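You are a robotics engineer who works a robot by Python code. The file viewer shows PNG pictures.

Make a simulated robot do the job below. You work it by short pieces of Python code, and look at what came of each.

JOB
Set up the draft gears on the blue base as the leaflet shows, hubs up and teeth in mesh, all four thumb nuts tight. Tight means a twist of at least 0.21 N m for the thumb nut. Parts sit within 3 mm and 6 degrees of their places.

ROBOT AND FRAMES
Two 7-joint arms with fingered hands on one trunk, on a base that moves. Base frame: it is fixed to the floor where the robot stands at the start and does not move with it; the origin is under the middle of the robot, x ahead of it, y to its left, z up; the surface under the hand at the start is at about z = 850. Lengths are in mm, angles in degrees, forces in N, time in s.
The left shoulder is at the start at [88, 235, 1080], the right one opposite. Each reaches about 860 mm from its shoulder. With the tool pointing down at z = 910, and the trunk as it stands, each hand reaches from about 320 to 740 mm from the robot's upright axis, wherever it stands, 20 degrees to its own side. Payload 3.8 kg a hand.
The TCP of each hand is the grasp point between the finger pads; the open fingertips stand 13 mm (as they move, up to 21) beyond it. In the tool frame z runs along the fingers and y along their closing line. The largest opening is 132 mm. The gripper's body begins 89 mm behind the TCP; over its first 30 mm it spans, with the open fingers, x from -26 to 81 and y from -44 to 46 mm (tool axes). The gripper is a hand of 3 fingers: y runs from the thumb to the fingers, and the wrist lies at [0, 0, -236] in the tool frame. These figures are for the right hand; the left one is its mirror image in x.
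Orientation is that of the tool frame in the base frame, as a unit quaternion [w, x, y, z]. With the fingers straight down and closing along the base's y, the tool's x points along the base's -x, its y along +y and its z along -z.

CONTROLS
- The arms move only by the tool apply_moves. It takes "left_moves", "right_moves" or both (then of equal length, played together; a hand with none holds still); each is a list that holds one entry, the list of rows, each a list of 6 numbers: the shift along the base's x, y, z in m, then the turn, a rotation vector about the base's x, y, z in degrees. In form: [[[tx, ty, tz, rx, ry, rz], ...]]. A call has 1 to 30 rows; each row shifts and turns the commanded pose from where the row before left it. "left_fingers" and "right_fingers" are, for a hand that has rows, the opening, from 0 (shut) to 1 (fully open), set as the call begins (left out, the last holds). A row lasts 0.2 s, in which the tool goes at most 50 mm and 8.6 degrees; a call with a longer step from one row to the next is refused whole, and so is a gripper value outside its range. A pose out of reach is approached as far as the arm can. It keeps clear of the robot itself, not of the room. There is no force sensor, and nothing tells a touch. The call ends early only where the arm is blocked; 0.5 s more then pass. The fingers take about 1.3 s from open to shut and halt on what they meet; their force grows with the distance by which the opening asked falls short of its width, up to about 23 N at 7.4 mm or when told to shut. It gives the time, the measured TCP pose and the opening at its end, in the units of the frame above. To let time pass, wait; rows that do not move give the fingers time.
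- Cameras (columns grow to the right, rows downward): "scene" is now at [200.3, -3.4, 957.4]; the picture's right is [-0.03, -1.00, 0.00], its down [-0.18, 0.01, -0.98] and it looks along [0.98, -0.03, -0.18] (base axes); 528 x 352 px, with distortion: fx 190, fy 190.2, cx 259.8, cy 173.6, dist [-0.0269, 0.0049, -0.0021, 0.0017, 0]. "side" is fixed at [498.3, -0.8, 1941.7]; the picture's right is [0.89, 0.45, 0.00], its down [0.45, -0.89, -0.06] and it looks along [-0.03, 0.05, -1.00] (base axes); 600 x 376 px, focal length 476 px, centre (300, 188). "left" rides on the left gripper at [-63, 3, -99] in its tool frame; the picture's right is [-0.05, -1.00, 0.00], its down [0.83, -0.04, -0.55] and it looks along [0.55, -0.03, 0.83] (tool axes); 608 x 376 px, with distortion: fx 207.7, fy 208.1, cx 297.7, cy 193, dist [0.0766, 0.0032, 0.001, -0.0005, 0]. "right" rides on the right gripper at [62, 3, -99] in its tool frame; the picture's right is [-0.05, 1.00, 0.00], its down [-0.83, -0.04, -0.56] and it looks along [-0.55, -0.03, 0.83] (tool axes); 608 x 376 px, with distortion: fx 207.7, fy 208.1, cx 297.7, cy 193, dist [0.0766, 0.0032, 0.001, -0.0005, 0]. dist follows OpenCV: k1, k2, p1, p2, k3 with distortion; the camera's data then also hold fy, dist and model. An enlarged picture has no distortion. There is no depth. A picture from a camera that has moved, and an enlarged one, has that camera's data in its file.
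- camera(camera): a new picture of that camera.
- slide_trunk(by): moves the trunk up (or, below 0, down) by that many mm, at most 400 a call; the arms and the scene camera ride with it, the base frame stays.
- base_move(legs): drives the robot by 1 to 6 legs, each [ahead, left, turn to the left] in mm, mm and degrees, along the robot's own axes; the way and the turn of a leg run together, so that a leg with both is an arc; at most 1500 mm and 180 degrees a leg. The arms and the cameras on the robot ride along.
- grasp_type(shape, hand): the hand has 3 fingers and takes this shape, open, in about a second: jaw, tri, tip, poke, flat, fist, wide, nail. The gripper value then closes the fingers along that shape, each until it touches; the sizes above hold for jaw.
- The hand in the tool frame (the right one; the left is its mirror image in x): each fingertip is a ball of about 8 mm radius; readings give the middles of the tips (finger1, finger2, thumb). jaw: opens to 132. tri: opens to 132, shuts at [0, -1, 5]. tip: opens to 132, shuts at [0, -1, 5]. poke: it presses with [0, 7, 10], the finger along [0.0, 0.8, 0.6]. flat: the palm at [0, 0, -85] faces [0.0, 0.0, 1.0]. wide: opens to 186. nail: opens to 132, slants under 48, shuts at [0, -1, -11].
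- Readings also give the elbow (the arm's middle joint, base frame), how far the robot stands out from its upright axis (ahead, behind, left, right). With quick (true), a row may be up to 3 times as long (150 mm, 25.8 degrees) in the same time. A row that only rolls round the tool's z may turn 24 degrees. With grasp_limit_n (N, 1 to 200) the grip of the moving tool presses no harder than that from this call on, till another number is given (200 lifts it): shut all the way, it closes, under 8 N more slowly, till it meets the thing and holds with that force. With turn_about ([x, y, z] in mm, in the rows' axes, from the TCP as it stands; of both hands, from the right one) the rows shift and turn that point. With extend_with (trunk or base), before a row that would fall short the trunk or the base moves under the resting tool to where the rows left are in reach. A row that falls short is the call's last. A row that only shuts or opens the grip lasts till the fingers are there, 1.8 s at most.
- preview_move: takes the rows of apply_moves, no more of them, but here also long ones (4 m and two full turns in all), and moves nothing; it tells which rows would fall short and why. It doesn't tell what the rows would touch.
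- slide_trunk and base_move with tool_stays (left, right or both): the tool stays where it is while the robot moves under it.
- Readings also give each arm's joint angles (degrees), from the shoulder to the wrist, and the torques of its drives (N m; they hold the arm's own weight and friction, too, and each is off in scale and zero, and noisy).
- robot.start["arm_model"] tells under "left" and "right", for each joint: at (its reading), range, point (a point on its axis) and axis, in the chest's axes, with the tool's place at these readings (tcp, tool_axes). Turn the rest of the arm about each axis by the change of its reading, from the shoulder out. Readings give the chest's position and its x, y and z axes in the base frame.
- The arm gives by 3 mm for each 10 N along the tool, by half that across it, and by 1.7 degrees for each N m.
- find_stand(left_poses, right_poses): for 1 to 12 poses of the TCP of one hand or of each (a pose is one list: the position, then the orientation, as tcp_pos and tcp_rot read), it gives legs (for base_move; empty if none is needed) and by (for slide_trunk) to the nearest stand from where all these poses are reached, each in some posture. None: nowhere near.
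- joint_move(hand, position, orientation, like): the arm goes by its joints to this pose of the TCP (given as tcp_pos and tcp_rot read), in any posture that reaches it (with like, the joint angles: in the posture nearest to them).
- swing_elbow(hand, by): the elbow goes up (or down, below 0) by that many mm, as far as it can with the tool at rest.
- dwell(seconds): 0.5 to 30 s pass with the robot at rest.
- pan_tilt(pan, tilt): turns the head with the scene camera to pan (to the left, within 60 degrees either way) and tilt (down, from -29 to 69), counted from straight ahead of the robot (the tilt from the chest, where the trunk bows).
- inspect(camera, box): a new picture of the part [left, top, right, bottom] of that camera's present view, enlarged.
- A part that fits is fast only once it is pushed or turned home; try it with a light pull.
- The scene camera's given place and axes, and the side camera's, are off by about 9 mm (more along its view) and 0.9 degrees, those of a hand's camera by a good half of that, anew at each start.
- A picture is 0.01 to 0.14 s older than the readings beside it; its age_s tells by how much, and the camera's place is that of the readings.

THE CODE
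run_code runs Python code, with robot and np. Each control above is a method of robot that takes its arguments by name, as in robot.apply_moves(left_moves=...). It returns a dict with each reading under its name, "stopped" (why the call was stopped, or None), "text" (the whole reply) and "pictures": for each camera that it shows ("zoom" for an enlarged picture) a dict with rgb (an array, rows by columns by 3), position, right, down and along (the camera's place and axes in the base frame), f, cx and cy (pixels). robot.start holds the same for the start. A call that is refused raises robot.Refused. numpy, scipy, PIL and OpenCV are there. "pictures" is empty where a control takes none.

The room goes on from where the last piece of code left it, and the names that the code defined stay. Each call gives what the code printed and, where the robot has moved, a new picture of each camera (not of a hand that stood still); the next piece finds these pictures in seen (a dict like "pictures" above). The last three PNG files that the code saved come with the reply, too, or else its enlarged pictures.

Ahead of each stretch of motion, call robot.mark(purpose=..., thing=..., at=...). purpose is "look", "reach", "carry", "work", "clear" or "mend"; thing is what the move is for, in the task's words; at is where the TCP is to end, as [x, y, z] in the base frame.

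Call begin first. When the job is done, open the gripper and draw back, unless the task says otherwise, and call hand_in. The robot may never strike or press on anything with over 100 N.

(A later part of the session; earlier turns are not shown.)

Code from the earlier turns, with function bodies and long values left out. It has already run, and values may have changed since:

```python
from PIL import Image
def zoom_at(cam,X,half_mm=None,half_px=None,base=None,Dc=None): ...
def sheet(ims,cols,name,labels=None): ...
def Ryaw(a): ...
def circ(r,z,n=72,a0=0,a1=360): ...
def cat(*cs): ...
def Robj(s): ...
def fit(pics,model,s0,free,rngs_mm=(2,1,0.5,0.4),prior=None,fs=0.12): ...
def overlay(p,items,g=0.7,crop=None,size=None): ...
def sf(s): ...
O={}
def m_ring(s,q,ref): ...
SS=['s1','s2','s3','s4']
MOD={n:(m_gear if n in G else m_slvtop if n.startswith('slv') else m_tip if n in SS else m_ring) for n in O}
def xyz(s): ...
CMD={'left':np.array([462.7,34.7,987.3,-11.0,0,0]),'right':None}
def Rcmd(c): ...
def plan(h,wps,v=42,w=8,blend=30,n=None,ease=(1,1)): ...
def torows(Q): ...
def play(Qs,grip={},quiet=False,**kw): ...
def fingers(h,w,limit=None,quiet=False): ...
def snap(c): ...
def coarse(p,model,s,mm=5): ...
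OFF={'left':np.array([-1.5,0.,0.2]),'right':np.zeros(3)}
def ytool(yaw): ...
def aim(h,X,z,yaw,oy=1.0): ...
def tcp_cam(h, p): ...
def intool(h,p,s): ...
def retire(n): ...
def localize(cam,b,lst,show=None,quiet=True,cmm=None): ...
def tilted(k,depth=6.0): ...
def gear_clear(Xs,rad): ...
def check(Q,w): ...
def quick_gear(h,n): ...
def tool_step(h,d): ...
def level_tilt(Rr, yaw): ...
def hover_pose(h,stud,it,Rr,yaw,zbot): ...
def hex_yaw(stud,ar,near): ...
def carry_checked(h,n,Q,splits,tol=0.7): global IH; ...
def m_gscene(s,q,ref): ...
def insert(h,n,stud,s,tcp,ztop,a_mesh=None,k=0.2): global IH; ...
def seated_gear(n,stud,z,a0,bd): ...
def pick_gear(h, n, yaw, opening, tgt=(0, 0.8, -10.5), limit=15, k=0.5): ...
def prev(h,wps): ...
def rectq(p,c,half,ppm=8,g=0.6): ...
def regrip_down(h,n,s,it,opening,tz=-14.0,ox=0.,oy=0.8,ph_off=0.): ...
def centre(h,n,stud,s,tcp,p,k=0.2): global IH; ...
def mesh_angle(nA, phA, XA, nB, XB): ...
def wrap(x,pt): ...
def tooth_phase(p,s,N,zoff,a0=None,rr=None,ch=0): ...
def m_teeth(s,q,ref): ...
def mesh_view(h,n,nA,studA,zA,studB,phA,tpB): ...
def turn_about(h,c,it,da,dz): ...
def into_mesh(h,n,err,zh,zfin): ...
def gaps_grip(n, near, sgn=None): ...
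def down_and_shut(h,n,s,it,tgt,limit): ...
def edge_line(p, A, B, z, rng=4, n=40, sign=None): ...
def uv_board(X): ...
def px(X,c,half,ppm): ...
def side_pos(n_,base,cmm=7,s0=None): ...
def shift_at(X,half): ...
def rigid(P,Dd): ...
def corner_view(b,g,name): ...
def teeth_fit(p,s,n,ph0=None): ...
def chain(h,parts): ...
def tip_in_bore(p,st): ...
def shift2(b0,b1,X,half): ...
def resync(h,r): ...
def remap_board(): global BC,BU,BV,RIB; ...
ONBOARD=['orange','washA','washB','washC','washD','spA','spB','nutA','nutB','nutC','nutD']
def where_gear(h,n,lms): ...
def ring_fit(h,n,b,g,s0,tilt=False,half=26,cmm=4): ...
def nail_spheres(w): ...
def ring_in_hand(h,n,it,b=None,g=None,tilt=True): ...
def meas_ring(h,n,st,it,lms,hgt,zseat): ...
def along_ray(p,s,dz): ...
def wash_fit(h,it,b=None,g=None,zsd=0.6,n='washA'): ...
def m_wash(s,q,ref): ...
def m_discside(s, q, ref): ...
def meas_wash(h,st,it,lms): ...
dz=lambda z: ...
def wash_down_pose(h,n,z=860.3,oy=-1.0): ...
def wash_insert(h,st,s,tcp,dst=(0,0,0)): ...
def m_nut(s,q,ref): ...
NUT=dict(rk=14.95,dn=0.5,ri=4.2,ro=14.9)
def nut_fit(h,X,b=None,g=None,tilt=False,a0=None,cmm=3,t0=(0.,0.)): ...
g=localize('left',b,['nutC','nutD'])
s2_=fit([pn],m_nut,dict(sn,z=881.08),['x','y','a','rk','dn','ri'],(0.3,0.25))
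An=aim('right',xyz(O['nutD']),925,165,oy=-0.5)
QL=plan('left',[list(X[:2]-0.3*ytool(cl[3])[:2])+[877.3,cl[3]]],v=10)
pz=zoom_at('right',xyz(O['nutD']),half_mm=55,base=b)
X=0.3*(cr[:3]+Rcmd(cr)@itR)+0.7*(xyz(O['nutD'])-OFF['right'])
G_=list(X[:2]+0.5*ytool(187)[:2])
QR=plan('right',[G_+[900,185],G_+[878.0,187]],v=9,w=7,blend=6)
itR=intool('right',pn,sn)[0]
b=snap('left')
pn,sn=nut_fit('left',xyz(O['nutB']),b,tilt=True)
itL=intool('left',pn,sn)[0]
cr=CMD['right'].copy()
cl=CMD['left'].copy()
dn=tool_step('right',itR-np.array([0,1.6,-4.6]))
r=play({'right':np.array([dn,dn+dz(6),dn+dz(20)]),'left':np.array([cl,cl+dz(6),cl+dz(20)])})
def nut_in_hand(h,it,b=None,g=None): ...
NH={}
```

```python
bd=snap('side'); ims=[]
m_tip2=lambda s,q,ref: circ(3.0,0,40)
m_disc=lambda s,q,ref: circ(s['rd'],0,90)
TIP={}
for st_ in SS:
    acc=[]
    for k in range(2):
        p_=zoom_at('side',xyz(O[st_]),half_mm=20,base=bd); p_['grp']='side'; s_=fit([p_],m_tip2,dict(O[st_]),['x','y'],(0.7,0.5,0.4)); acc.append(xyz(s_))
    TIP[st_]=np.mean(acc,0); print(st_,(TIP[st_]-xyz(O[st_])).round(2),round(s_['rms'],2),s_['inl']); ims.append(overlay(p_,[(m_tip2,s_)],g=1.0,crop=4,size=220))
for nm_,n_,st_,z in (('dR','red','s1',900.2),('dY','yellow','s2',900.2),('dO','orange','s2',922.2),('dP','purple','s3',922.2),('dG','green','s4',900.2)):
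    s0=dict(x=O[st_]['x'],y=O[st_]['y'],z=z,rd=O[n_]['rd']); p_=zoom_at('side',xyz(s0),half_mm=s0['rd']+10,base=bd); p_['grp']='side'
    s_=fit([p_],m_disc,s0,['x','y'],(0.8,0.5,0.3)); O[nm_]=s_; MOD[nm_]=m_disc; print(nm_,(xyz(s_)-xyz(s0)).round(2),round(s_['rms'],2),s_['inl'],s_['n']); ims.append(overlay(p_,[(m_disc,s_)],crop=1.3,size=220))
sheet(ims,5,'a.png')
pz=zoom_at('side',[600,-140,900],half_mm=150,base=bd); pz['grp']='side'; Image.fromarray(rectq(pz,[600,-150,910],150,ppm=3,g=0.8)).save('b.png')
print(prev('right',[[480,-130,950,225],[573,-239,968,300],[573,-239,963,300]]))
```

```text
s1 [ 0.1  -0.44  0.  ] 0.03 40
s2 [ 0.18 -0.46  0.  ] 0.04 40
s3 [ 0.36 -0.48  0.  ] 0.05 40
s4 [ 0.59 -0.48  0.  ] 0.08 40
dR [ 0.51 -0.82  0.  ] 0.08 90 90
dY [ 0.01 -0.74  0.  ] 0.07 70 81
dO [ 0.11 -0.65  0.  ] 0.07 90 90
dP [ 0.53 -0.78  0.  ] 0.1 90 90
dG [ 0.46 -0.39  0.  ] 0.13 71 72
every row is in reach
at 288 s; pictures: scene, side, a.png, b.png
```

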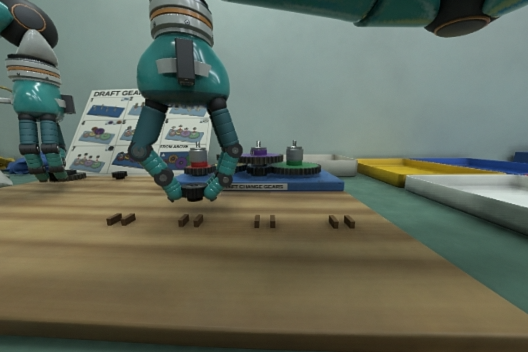

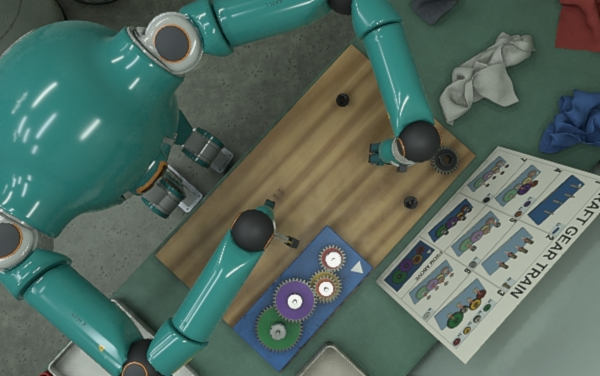

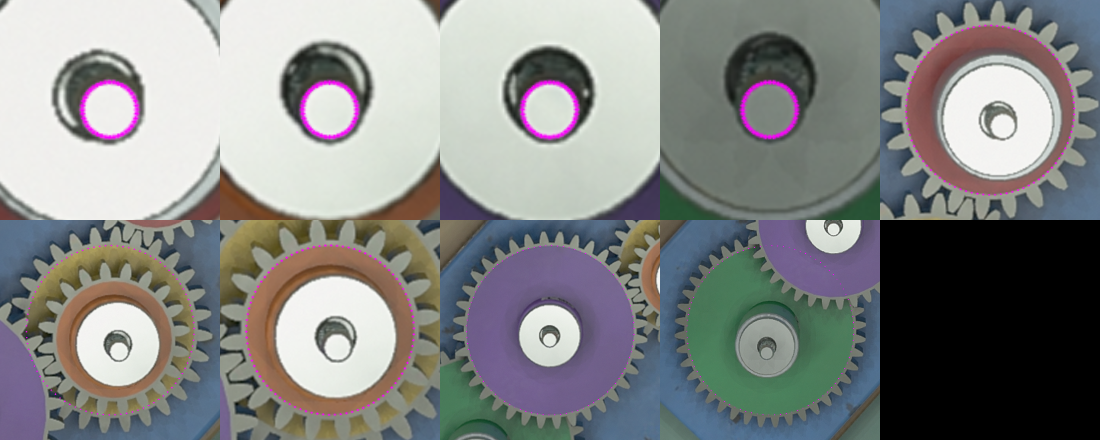

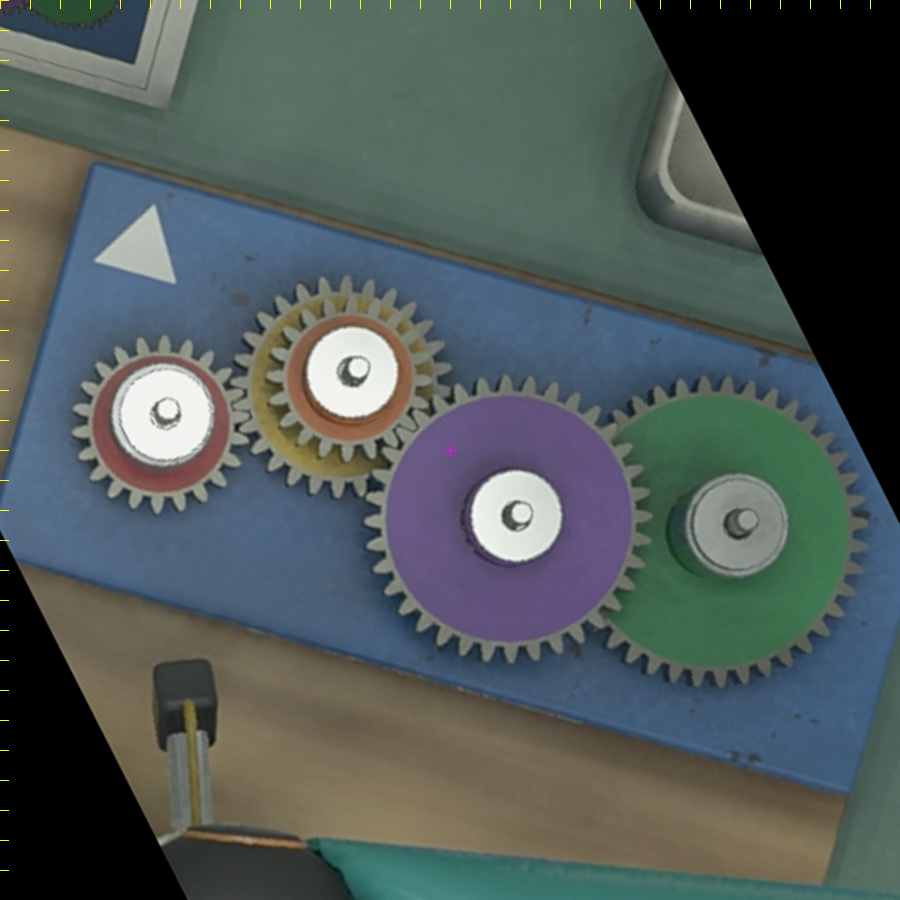

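```python
for st_ in SS:
    O[st_]['x'],O[st_]['y']=TIP[st_][:2]; MOD[st_]=m_tip2
h='right'; st='s4'; it,Rr=NH[h]; c=CMD[h].copy()
def nut_hover(h,st,it,Rr,yaw,gap=3.0):
    tl=level_tilt(Rr,yaw); Rt=Rcmd([0,0,0,yaw]+tl); X=xyz(O[st]); t=X+[0,0,17+gap]-Rt@it-OFF[h]; return list(t)+[yaw]+tl
H=nut_hover(h,st,it,Rr,298); print(np.round(H,2))
Q=plan(h,[[462,-105,940,220],[535,-200,975,270]+H[4:],H[:2]+[973,295]+H[4:],H],v=30,w=8.4,blend=12); print(Q.round(0)[:,:4].tolist())
robot.mark(purpose='carry',thing='thumb nut to the fourth stud',at=[float(v) for v in H[:3]])
r=play({h:Q})
def meas_nut(h,st,lms,show=True):
    b=snap(h); g=localize(h,b,lms,cmm=2.5); p,s,it,Rr=nut_in_hand(h,NH[h][0],b,g); t,Rt=tcp_cam(h,p); NH[h]=(it,Rr)
    bot=xyz(s)+Robj(s)@[0,0,-17]; print('nut',xyz(s).round(2),'tilt',round(s['tx'],2),round(s['ty'],2),'a',round(s['a'],1),s['inl'],'| bottom-tip',(bot-xyz(O[st])).round(2),'in tool',it.round(2),'tcp-cmd',(t-CMD[h][:3]).round(2))
    bs=snap('scene'); ps=zoom_at('scene',xyz(O[st])+[0,0,3],half_px=16,base=bs); ps['grp']=None
    if show:
        Image.fromarray(overlay(p,[(m_nut,s)],g=0.5,crop=2.4,size=500)).save('a.png')
        Image.fromarray(overlay(ps,[(lambda s,q,ref:cat(circ(15,0,30),circ(15,-11,30),circ(8,-17,24)),s),(lambda s,q,ref:cat(circ(3,0,16),circ(4,-1,16)),O[st])],g=0.5)).save('b.png')
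    return s,t,p,ps
s,tcp,p,ps=meas_nut(h,st,['dG','dP','dO','s3','s2','s1'])
```

```text
[ 5.7301e+02 -2.3982e+02  9.6433e+02  2.9800e+02  1.6000e-01 -8.2000e-01]
[[442.0, -60.0, 897.0, 187.0], [443.0, -63.0, 900.0, 190.0], [448.0, -74.0, 911.0, 197.0], [453.0, -85.0, 921.0, 206.0], [458.0, -97.0, 932.0, 214.0], [466.0, -110.0, 942.0, 222.0], [478.0, -126.0, 948.0, 231.0], [490.0, -141.0, 953.0, 239.0], [502.0, -157.0, 959.0, 247.0], [514.0, -173.0, 965.0, 256.0], [527.0, -189.0, 971.0, 264.0], [539.0, -204.0, 975.0, 273.0], [552.0, -217.0, 974.0, 281.0], [564.0, -231.0, 973.0, 289.0], [572.0, -239.0, 969.0, 296.0], [573.0, -240.0, 964.0, 298.0]]
right t=291.0 cmd=[573.0, -239.8, 964.3, 298.0, 0.2, -0.8] err=[1.1, -1.1, -0.5] rot=[-0.43, -0.09, -0.17] w=22.0 tips=[[11.1, 17.1, 5.3], [-11.5, 17.5, 5.3], [0.0, -19.9, 4.5]] q=[117.4, 48.3, -65.1, 79.2, -85.4, 102.2, -160.7] tq=[17.01, 4.52, 5.94, 0.05, -0.06, -0.12, 0.04] stop=None
R102 [-0.48 -0.63 -0.58 -0.04  0.04  0.01] {'dG': 0.02, 'dP': 0.07, 's3': 0.02}
nut [ 575.52 -240.34  968.36] tilt -0.48 -0.01 a 10.6 84 | bottom-tip [ 1.76 -0.58  2.33] in tool [-0.08  0.61 -4.81] tcp-cmd [ 2.   -0.74 -0.79]
at 291 s; pictures: scene, right, side, a.png, b.png
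```

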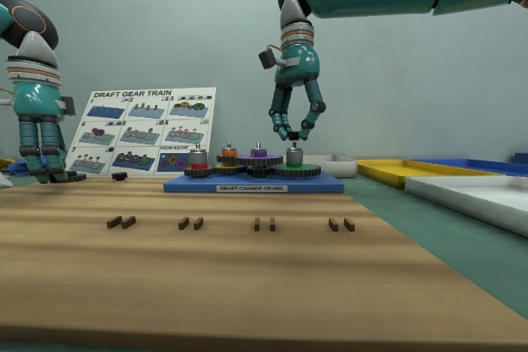

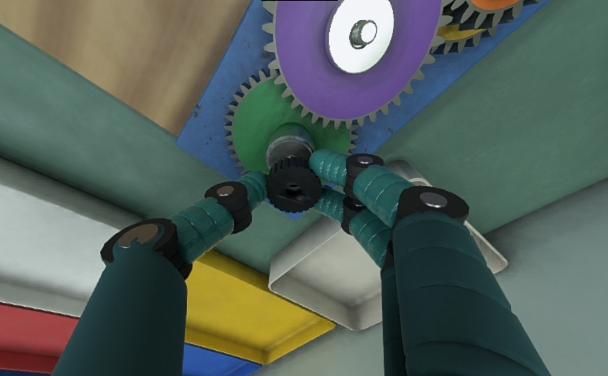

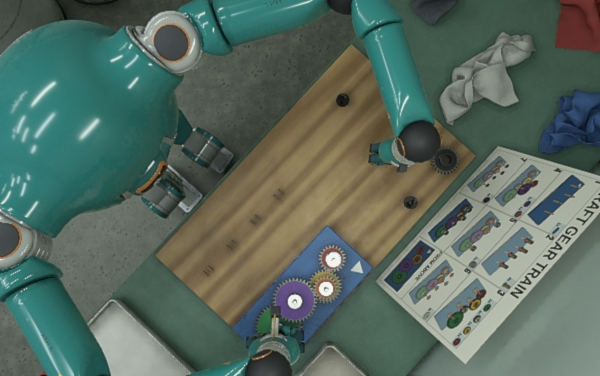

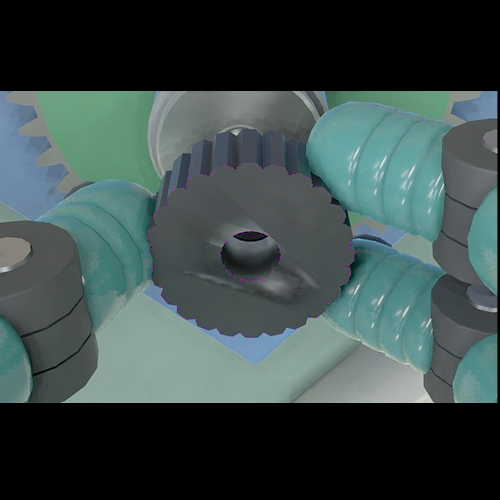

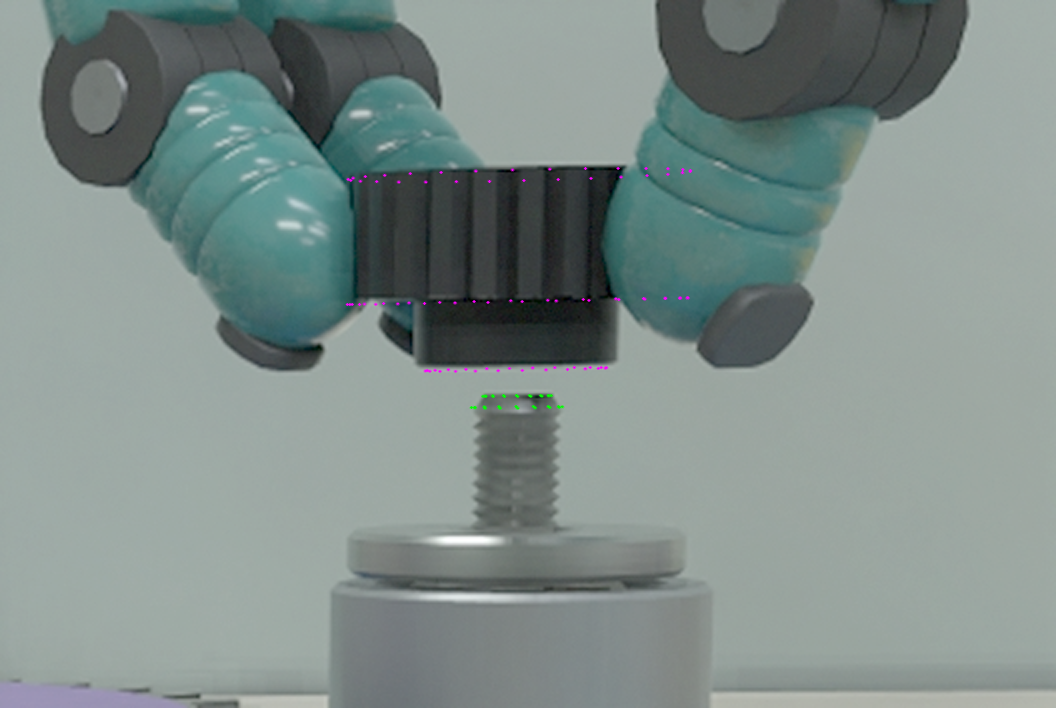

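```python
def nut_move(h,st,s,tcp,gap,k=0.2,dst=(0,0)):
    bot=xyz(s)+Robj(s)@[0,0,-17]; d=xyz(O[st])+[dst[0],dst[1],gap]-bot; d[:2]-=k*(CMD[h][:3]+OFF[h]-tcp)[:2]
    return CMD[h]+np.r_[d,0,0,0]
c=CMD[h].copy(); g_=nut_move(h,st,s,tcp,0.6)
r=play({h:np.array([c,g_])})
s,tcp,p,ps=meas_nut(h,st,['dG','dP','dO','s3','s2','s1'])
```

```text
right t=291.6 cmd=[571.6, -239.3, 962.6, 298.0, 0.2, -0.8] err=[2.0, -1.3, -1.3] rot=[-0.43, -0.09, -0.26] w=22.0 tips=[[11.1, 17.1, 5.3], [-11.5, 17.5, 5.3], [0.0, -19.9, 4.5]] q=[117.1, 48.5, -65.1, 79.9, -85.4, 102.0, -160.2] tq=[16.49, 3.91, 5.96, -0.5, 0.0, -0.07, -0.05] stop=None
R103 [ 1.32  0.05 -1.3   0.03 -0.02  0.01] {'dG': 0.05, 'dP': 0.09, 's3': 0.06}
nut [ 573.87 -240.19  966.38] tilt -0.5 -0.19 a 10.4 83 | bottom-tip [ 0.16 -0.44  0.35] in tool [-0.11  0.6  -4.77] tcp-cmd [ 1.78 -1.06 -1.  ]
at 292 s; pictures: scene, side, a.png, b.png
```

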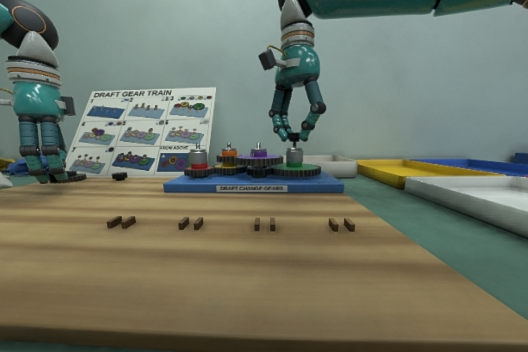

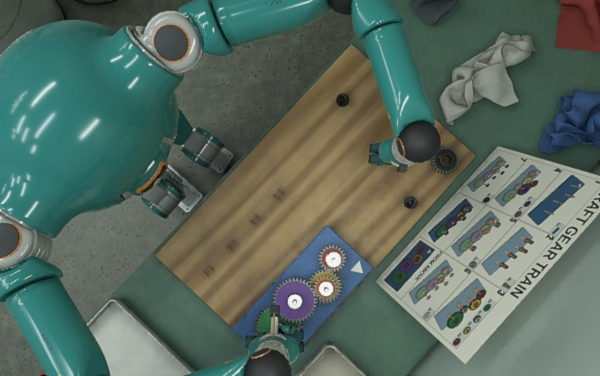

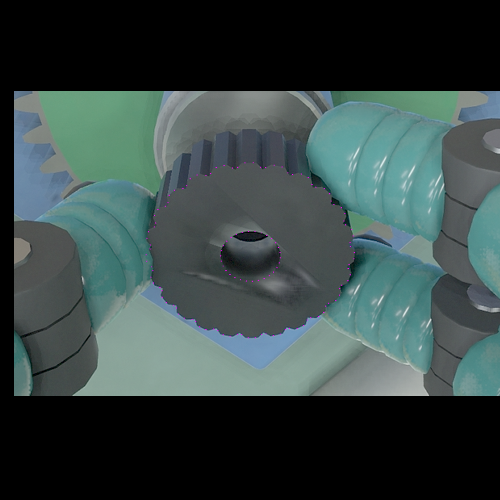

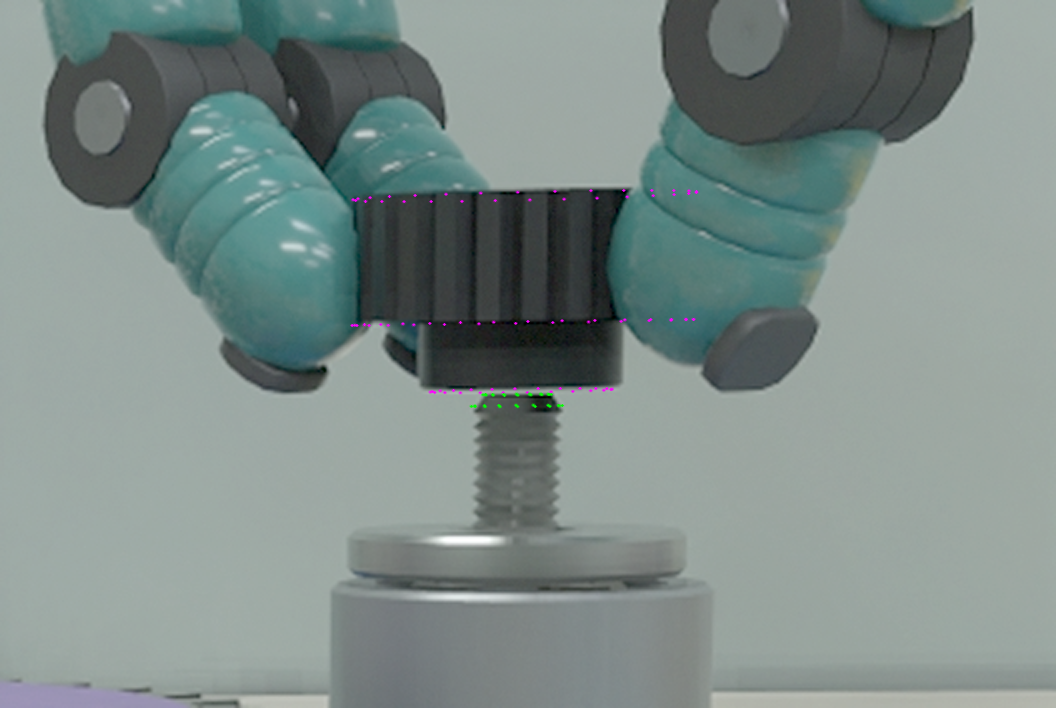

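```python
c=CMD[h].copy(); o=np.array([-0.1,0.4,0,0,0,0])
robot.mark(purpose='work',thing='start the thumb nut on the fourth stud',at=[571.5,-238.9,959.5])
r=play({h:np.array([c,c+o+dz(-1.2),c+o+dz(-3.0)])})
s,tcp,p,ps=meas_nut(h,st,['dG','dP','dO','s3','s2','s1'])
```

```text
right t=292.4 cmd=[571.5, -238.9, 959.6, 298.0, 0.2, -0.8] err=[0.6, -1.4, -1.6] rot=[-0.47, 0.07, -0.26] w=22.0 tips=[[11.1, 17.1, 5.3], [-11.5, 17.5, 5.3], [0.0, -19.9, 4.5]] q=[116.8, 48.5, -65.1, 80.2, -85.5, 101.8, -160.0] tq=[16.63, 4.92, 6.17, 0.0, 0.02, -0.12, 0.03] stop=None
R104 [ 1.18 -0.08 -0.77  0.01 -0.02  0.  ] {'dG': 0.04, 'dP': 0.1, 's3': 0.08}
nut [ 573.26 -239.86  963.49] tilt -0.53 -0.14 a 10.5 80 | bottom-tip [-0.46 -0.12 -2.54] in tool [-0.1   0.6  -4.77] tcp-cmd [ 1.27 -1.14 -0.88]
at 292 s; pictures: scene, side, a.png, b.png
```

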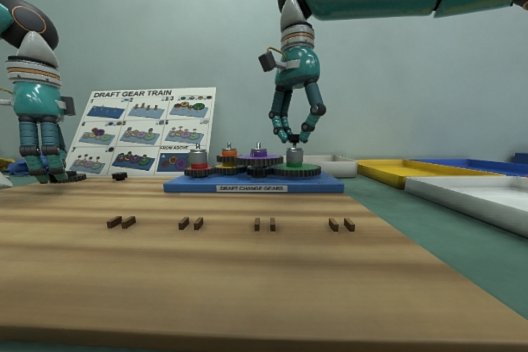

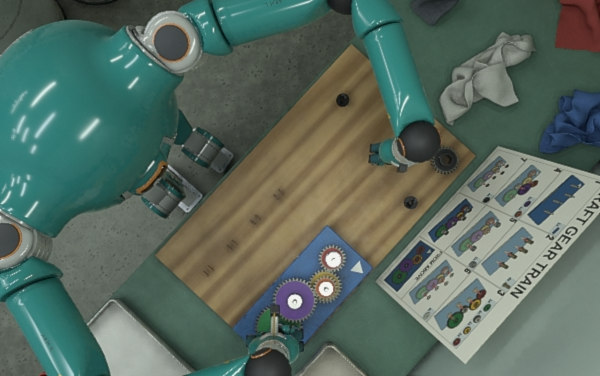

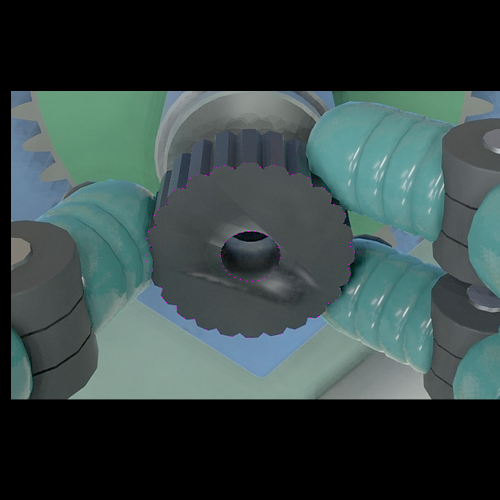

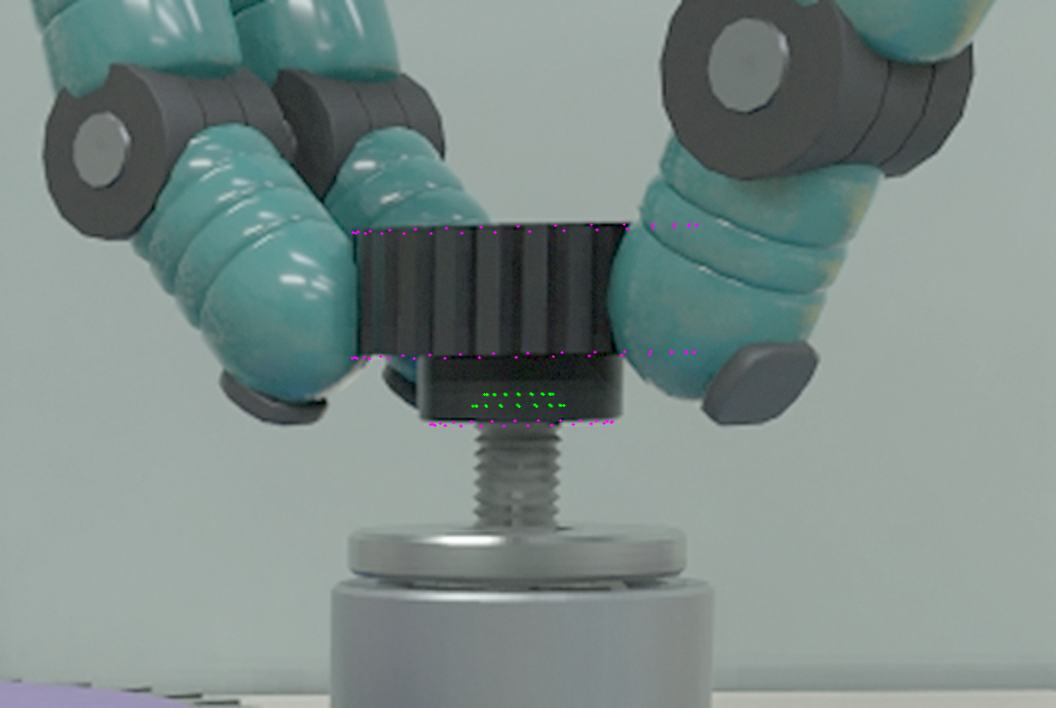

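```python
def lower_till_stop(h,st,lms,s,step=2.2,maxn=4):
    for k in range(maxn):
        c=CMD[h].copy(); z0=s['z']; r=play({h:np.array([c,c+dz(-step)])},quiet=True)
        s,tcp,p,ps=meas_nut(h,st,lms); print('went',round(z0-s['z'],2),'tq',r[h+'_joint torques'])
        if z0-s['z']<step-0.6: break
    return s,tcp,p,ps
s,tcp,p,ps=lower_till_stop(h,st,['dG','dP','s3'],s)
```

```text
R105 [ 0.65 -0.16  0.36 -0.03 -0.03  0.01] {'dG': 0.02, 'dP': 0.04, 's3': 0.04}
nut [ 573.35 -240.41  961.77] tilt 0.08 -0.04 a 10.5 81 | bottom-tip [-0.4  -0.49 -4.26] in tool [-0.13  0.65 -4.81] tcp-cmd [ 1.3  -1.7  -0.45]
went 1.72 tq [16.2, 4.98, 5.94, -0.04, -0.06, 0.18, -0.04]
R106 [ 0.12 -1.13 -0.54 -0.05 -0.01  0.07] {'dG': 0.07, 'dP': 0.11, 's3': 0.02}
nut [ 573.83 -239.9   958.56] tilt -0.21 -0.04 a 10.2 83 | bottom-tip [ 0.08 -0.07 -7.48] in tool [-0.08  0.75 -4.65] tcp-cmd [ 1.71 -1.28 -1.3 ]
went 3.21 tq [17.13, 4.91, 6.04, -0.16, 0.04, 0.37, -0.02]
R107 [ 0.14 -1.12 -0.47 -0.05 -0.01  0.06] {'dG': 0.06, 'dP': 0.12, 's3': 0.03}
nut [ 573.82 -239.91  958.58] tilt -0.23 -0.01 a 10.2 85 | bottom-tip [ 0.06 -0.07 -7.46] in tool [-0.03  0.72 -5.1 ] tcp-cmd [ 1.77 -1.3   0.46]
went -0.02 tq [14.89, 5.33, 5.21, -0.13, -0.08, 0.34, -0.03]
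at 294 s; pictures: scene, right, side, a.png, b.png
```

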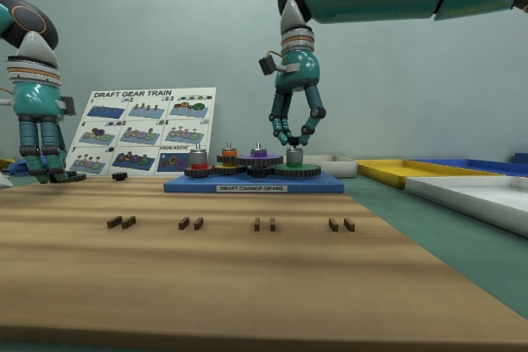

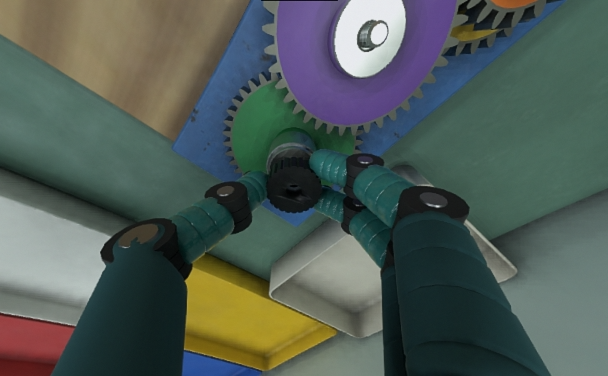

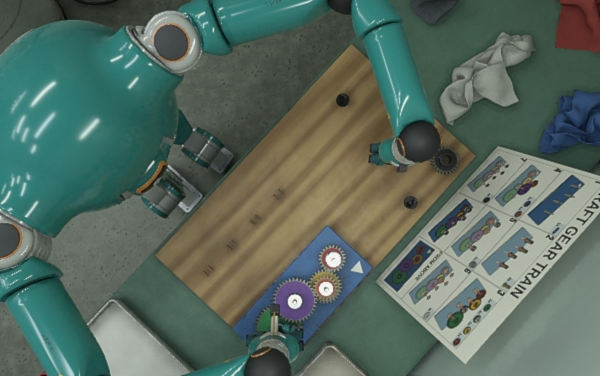

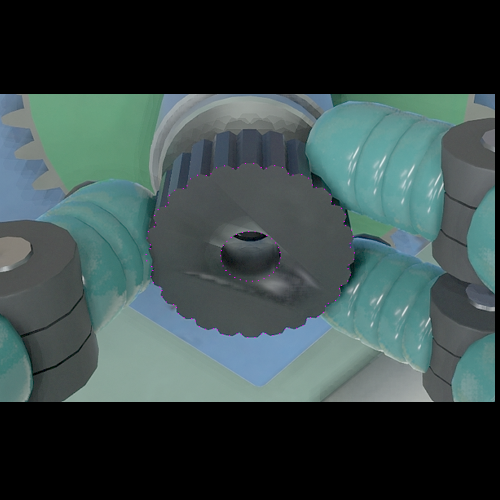

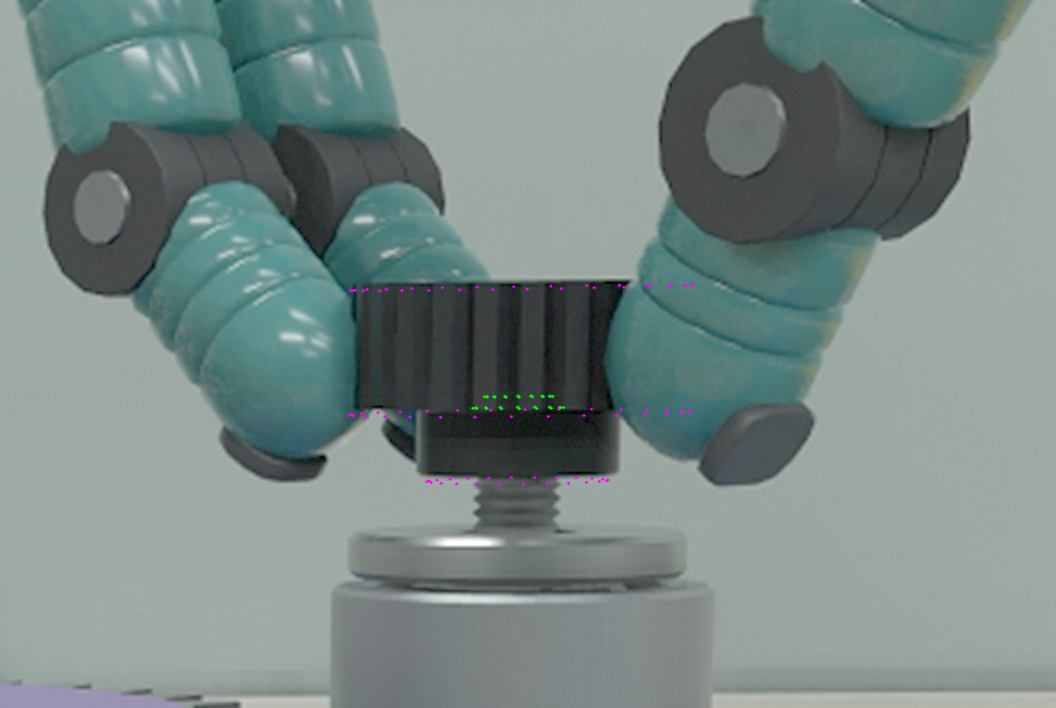

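```python
def screw_path(h,it,da,pitch=1.25,w=20,ease=True,dzx=0.0):
    c=CMD[h].copy(); N=1
    def prof(N):
        k=np.arange(N)+0.5; return np.minimum(1,np.minimum(k/1.2,(N-k)/1.2)) if ease else np.ones(N)
    while prof(N).sum()*w<abs(da): N+=1
    u=np.r_[0,np.cumsum(prof(N))]/prof(N).sum()
    return np.array([turn_about(h,c,it,da*t,(da/360*pitch+dzx)*t) for t in u])
it=NH[h][0]; Q=screw_path(h,it,-120,w=20,dzx=0.4); print(np.round(torows(Q),4))
robot.mark(purpose='work',thing='screw the thumb nut down on the fourth stud',at=[573.,-239.,950.])
try:
    r=play({h:Q})
except robot.Refused as e:
    print('refused',e)
else:
    s,tcp,p,ps=meas_nut(h,st,['dG','dP','dO','s3','s2','s1'])
```

```text
[[-0.0000e+00  1.0000e-04 -0.0000e+00 -0.0000e+00 -0.0000e+00 -7.3171e+00]
 [-0.0000e+00  2.0000e-04 -0.0000e+00 -0.0000e+00 -0.0000e+00 -1.7561e+01]
 [ 0.0000e+00  2.0000e-04 -0.0000e+00  0.0000e+00 -0.0000e+00 -1.7561e+01]
 [ 1.0000e-04  2.0000e-04 -0.0000e+00 -0.0000e+00 -0.0000e+00 -1.7561e+01]
 [ 1.0000e-04  1.0000e-04 -0.0000e+00  0.0000e+00 -0.0000e+00 -1.7561e+01]
 [ 2.0000e-04  1.0000e-04 -0.0000e+00  0.0000e+00 -0.0000e+00 -1.7561e+01]
 [ 2.0000e-04  0.0000e+00 -0.0000e+00 -0.0000e+00 -0.0000e+00 -1.7561e+01]
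 [ 1.0000e-04  0.0000e+00 -0.0000e+00  0.0000e+00  0.0000e+00 -7.3171e+00]]
right t=296.1 cmd=[572.1, -238.0, 953.0, 178.0, -0.8, 0.3] err=[1.1, -0.6, 0.6] rot=[-0.12, 0.09, -0.41] w=22.0 tips=[[12.0, 16.7, 4.4], [-11.5, 17.5, 5.3], [0.0, -19.9, 4.5]] q=[119.4, 48.3, -69.4, 78.8, -83.1, 100.4, -40.6] tq=[14.51, 4.01, 4.75, 0.35, 0.3, 0.41, 0.06] stop=None
R108 [-0.39  0.44  0.52 -0.02  0.04  0.01] {'dG': 0.04, 'dP': 0.11, 'dO': 0.04, 's3': 0.15}
nut [ 573.76 -239.95  958.31] tilt 0.02 0.03 a 10.5 82 | bottom-tip [-0.02 -0.05 -7.73] in tool [ 0.28  0.53 -5.44] tcp-cmd [ 1.38 -1.52 -0.12]
at 296 s; pictures: scene, right, side, a.png, b.png
```

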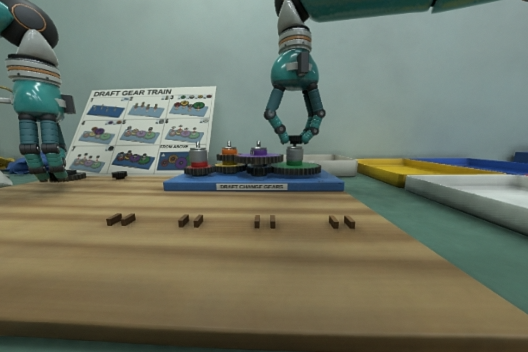

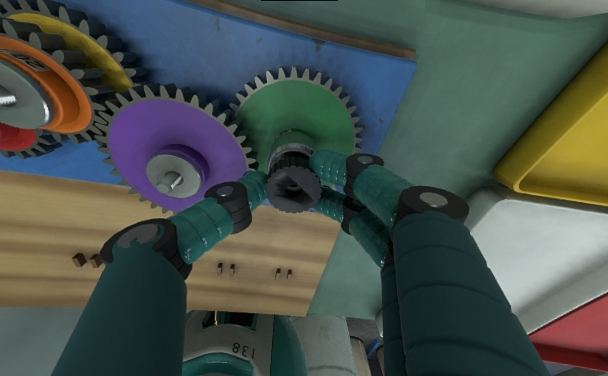

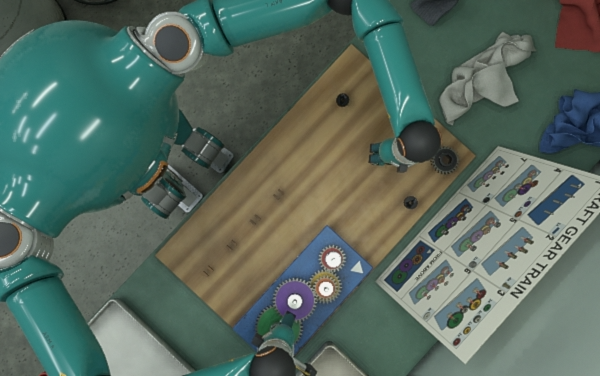

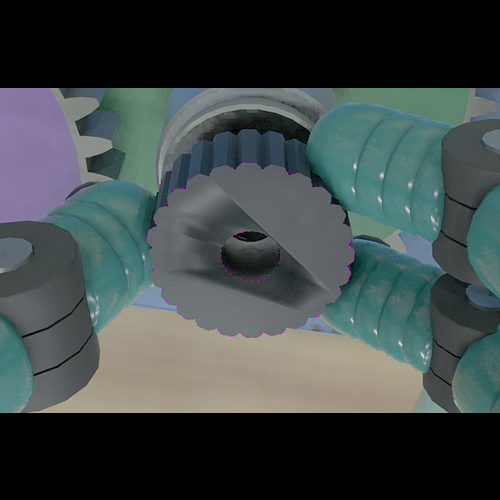

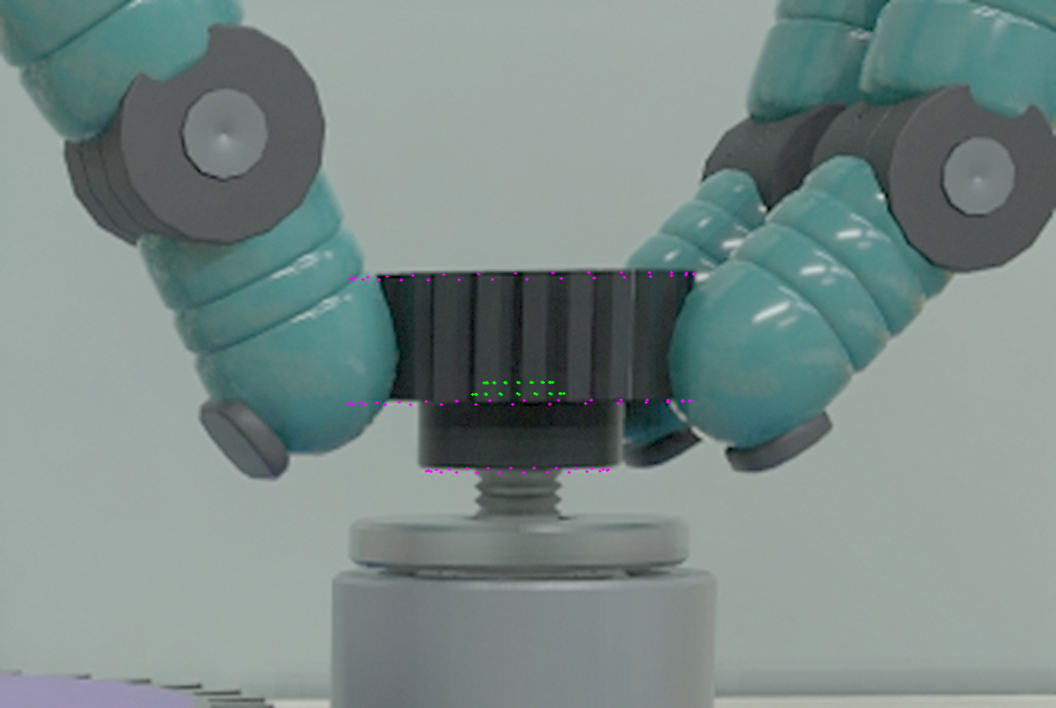

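```python
it=NH[h][0]; Q=screw_path(h,it,-209,w=22,dzx=0.5)
r=play({h:Q})
s,tcp,p,ps=meas_nut(h,st,['dG','dP','dO','s3','s2','s1'])
```

```text
right t=298.7 cmd=[572.4, -239.0, 952.8, -31.0, 0.6, -0.6] err=[0.7, -0.5, -1.1] rot=[-0.38, -0.03, -0.11] w=22.1 tips=[[12.0, 16.7, 4.4], [-12.4, 17.1, 5.6], [0.0, -19.9, 4.5]] q=[125.0, 51.0, -80.4, 80.3, -76.2, 92.3, 167.2] tq=[16.61, 3.8, 5.62, -1.16, 0.08, -0.07, 0.05] stop=None
R109 [ 1.18 -0.58  0.94 -0.12 -0.02  0.02] {'dG': 0.01, 'dP': 0.12, 'dO': 0.1, 's3': 0.13, 's2': 0.08}
nut [ 573.62 -240.01  957.69] tilt -0.23 -0.22 a 11.6 81 | bottom-tip [-0.08 -0.18 -8.34] in tool [-0.13  0.01 -5.14] tcp-cmd [ 1.15 -0.94 -0.21]
at 299 s; pictures: scene, right, side, a.png, b.png
```

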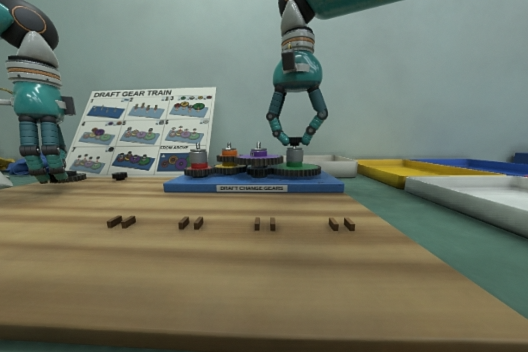

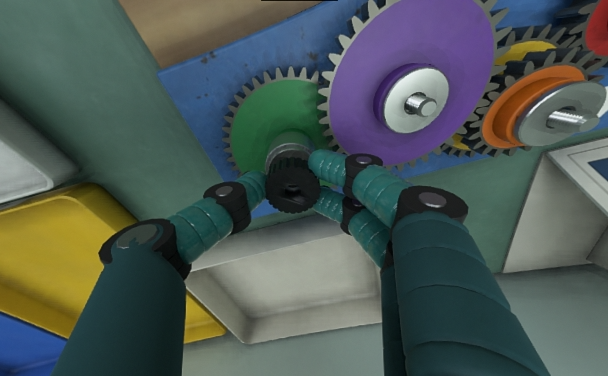

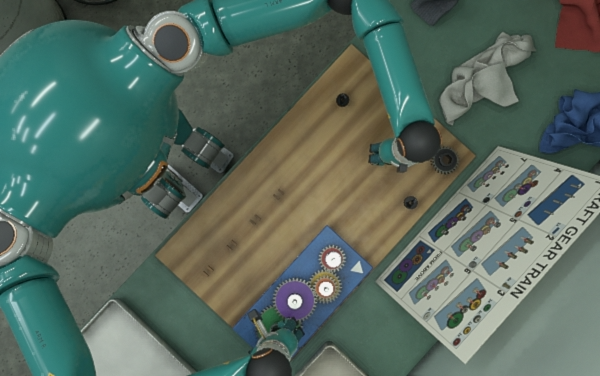

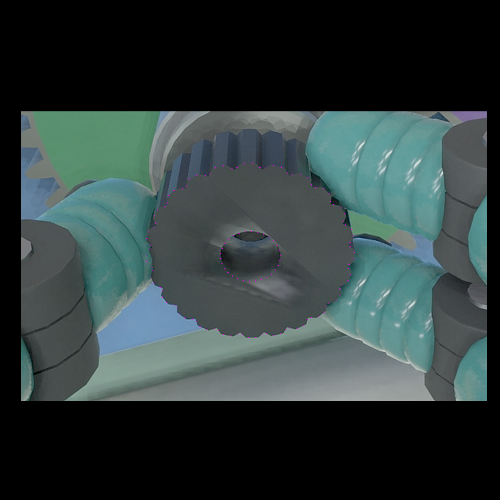

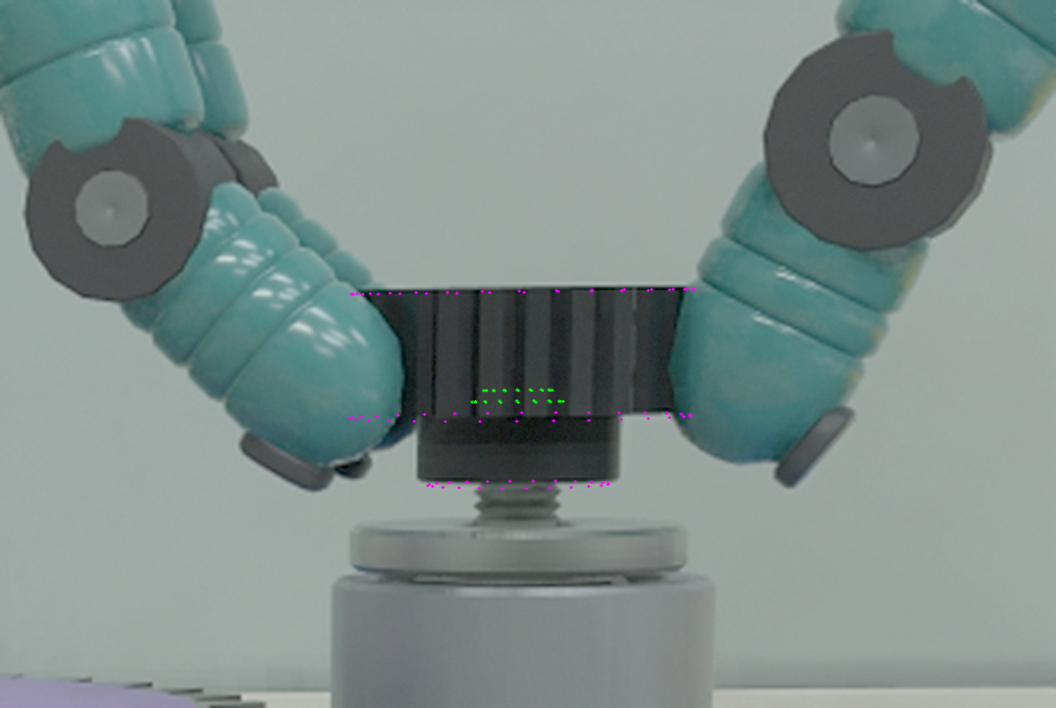

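```python
def roll_rows(a0,a1,w=23.5):
    N=1
    prof=lambda N:np.minimum(1,np.minimum((np.arange(N)+0.5)/1.2,(N-np.arange(N)-0.5)/1.2))
    while prof(N).sum()*w<abs(a1-a0): N+=1
    return np.r_[0,np.cumsum(prof(N))]/prof(N).sum()
def centre_cmd(h,st,ztop,yaw,it0):
    return np.r_[np.array([O[st]['x'],O[st]['y'],ztop])-Ryaw(yaw)@it0-OFS[h],yaw,0,0]
def unwind(h,st,ztop,yaw1,it0,opening=36):
    c=CMD[h].copy(); u=roll_rows(c[3],yaw1); e0=c-centre_cmd(h,st,ztop,c[3],it0)
    Q=[c,c]+[centre_cmd(h,st,ztop,c[3]+(yaw1-c[3])*t,it0)+e0*(1-t) for t in u[1:]]
    return play({h:np.array(Q)},{h:opening})
OFS={'right':np.array([1.4,-1.15,-1.0]),'left':np.array([1.0,0.8,-0.5])}
IT0={'right':np.array([0,0.4,-3.8]),'left':np.array([0,1.5,-3.8])}
r=unwind(h,st,s['z'],303,IT0[h])
NH[h]=(IT0[h],None); s,tcp,p,ps=meas_nut(h,st,['dG','dP','dO','s3','s2','s1'])
```

```text
right t=303.3 cmd=[572.0, -239.0, 954.9, 303.0, 0.0, 0.0] err=[0.3, -2.2, -0.4] rot=[-0.16, -0.05, 0.28] w=36.5 tips=[[11.7, 26.2, 4.9], [-11.8, 25.9, 4.7], [-0.5, -26.5, 3.8]] q=[117.3, 48.5, -65.8, 79.5, -84.9, 101.8, -166.0] tq=[17.12, 3.73, 6.08, -0.39, 0.09, 0.05, 0.03] stop=None
R110 [ 0.12 -0.21 -0.74 -0.    0.01  0.02] {'dG': 0.04, 'dP': 0.11, 's3': 0.05}
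nut [ 573.82 -239.94  957.59] tilt -0.19 -0.05 a 11.7 118 | bottom-tip [ 0.06 -0.1  -8.45] in tool [ 0.35  0.98 -4.27] tcp-cmd [ 1.17 -1.81 -1.57]
at 303 s; pictures: scene, right, side, a.png, b.png
```

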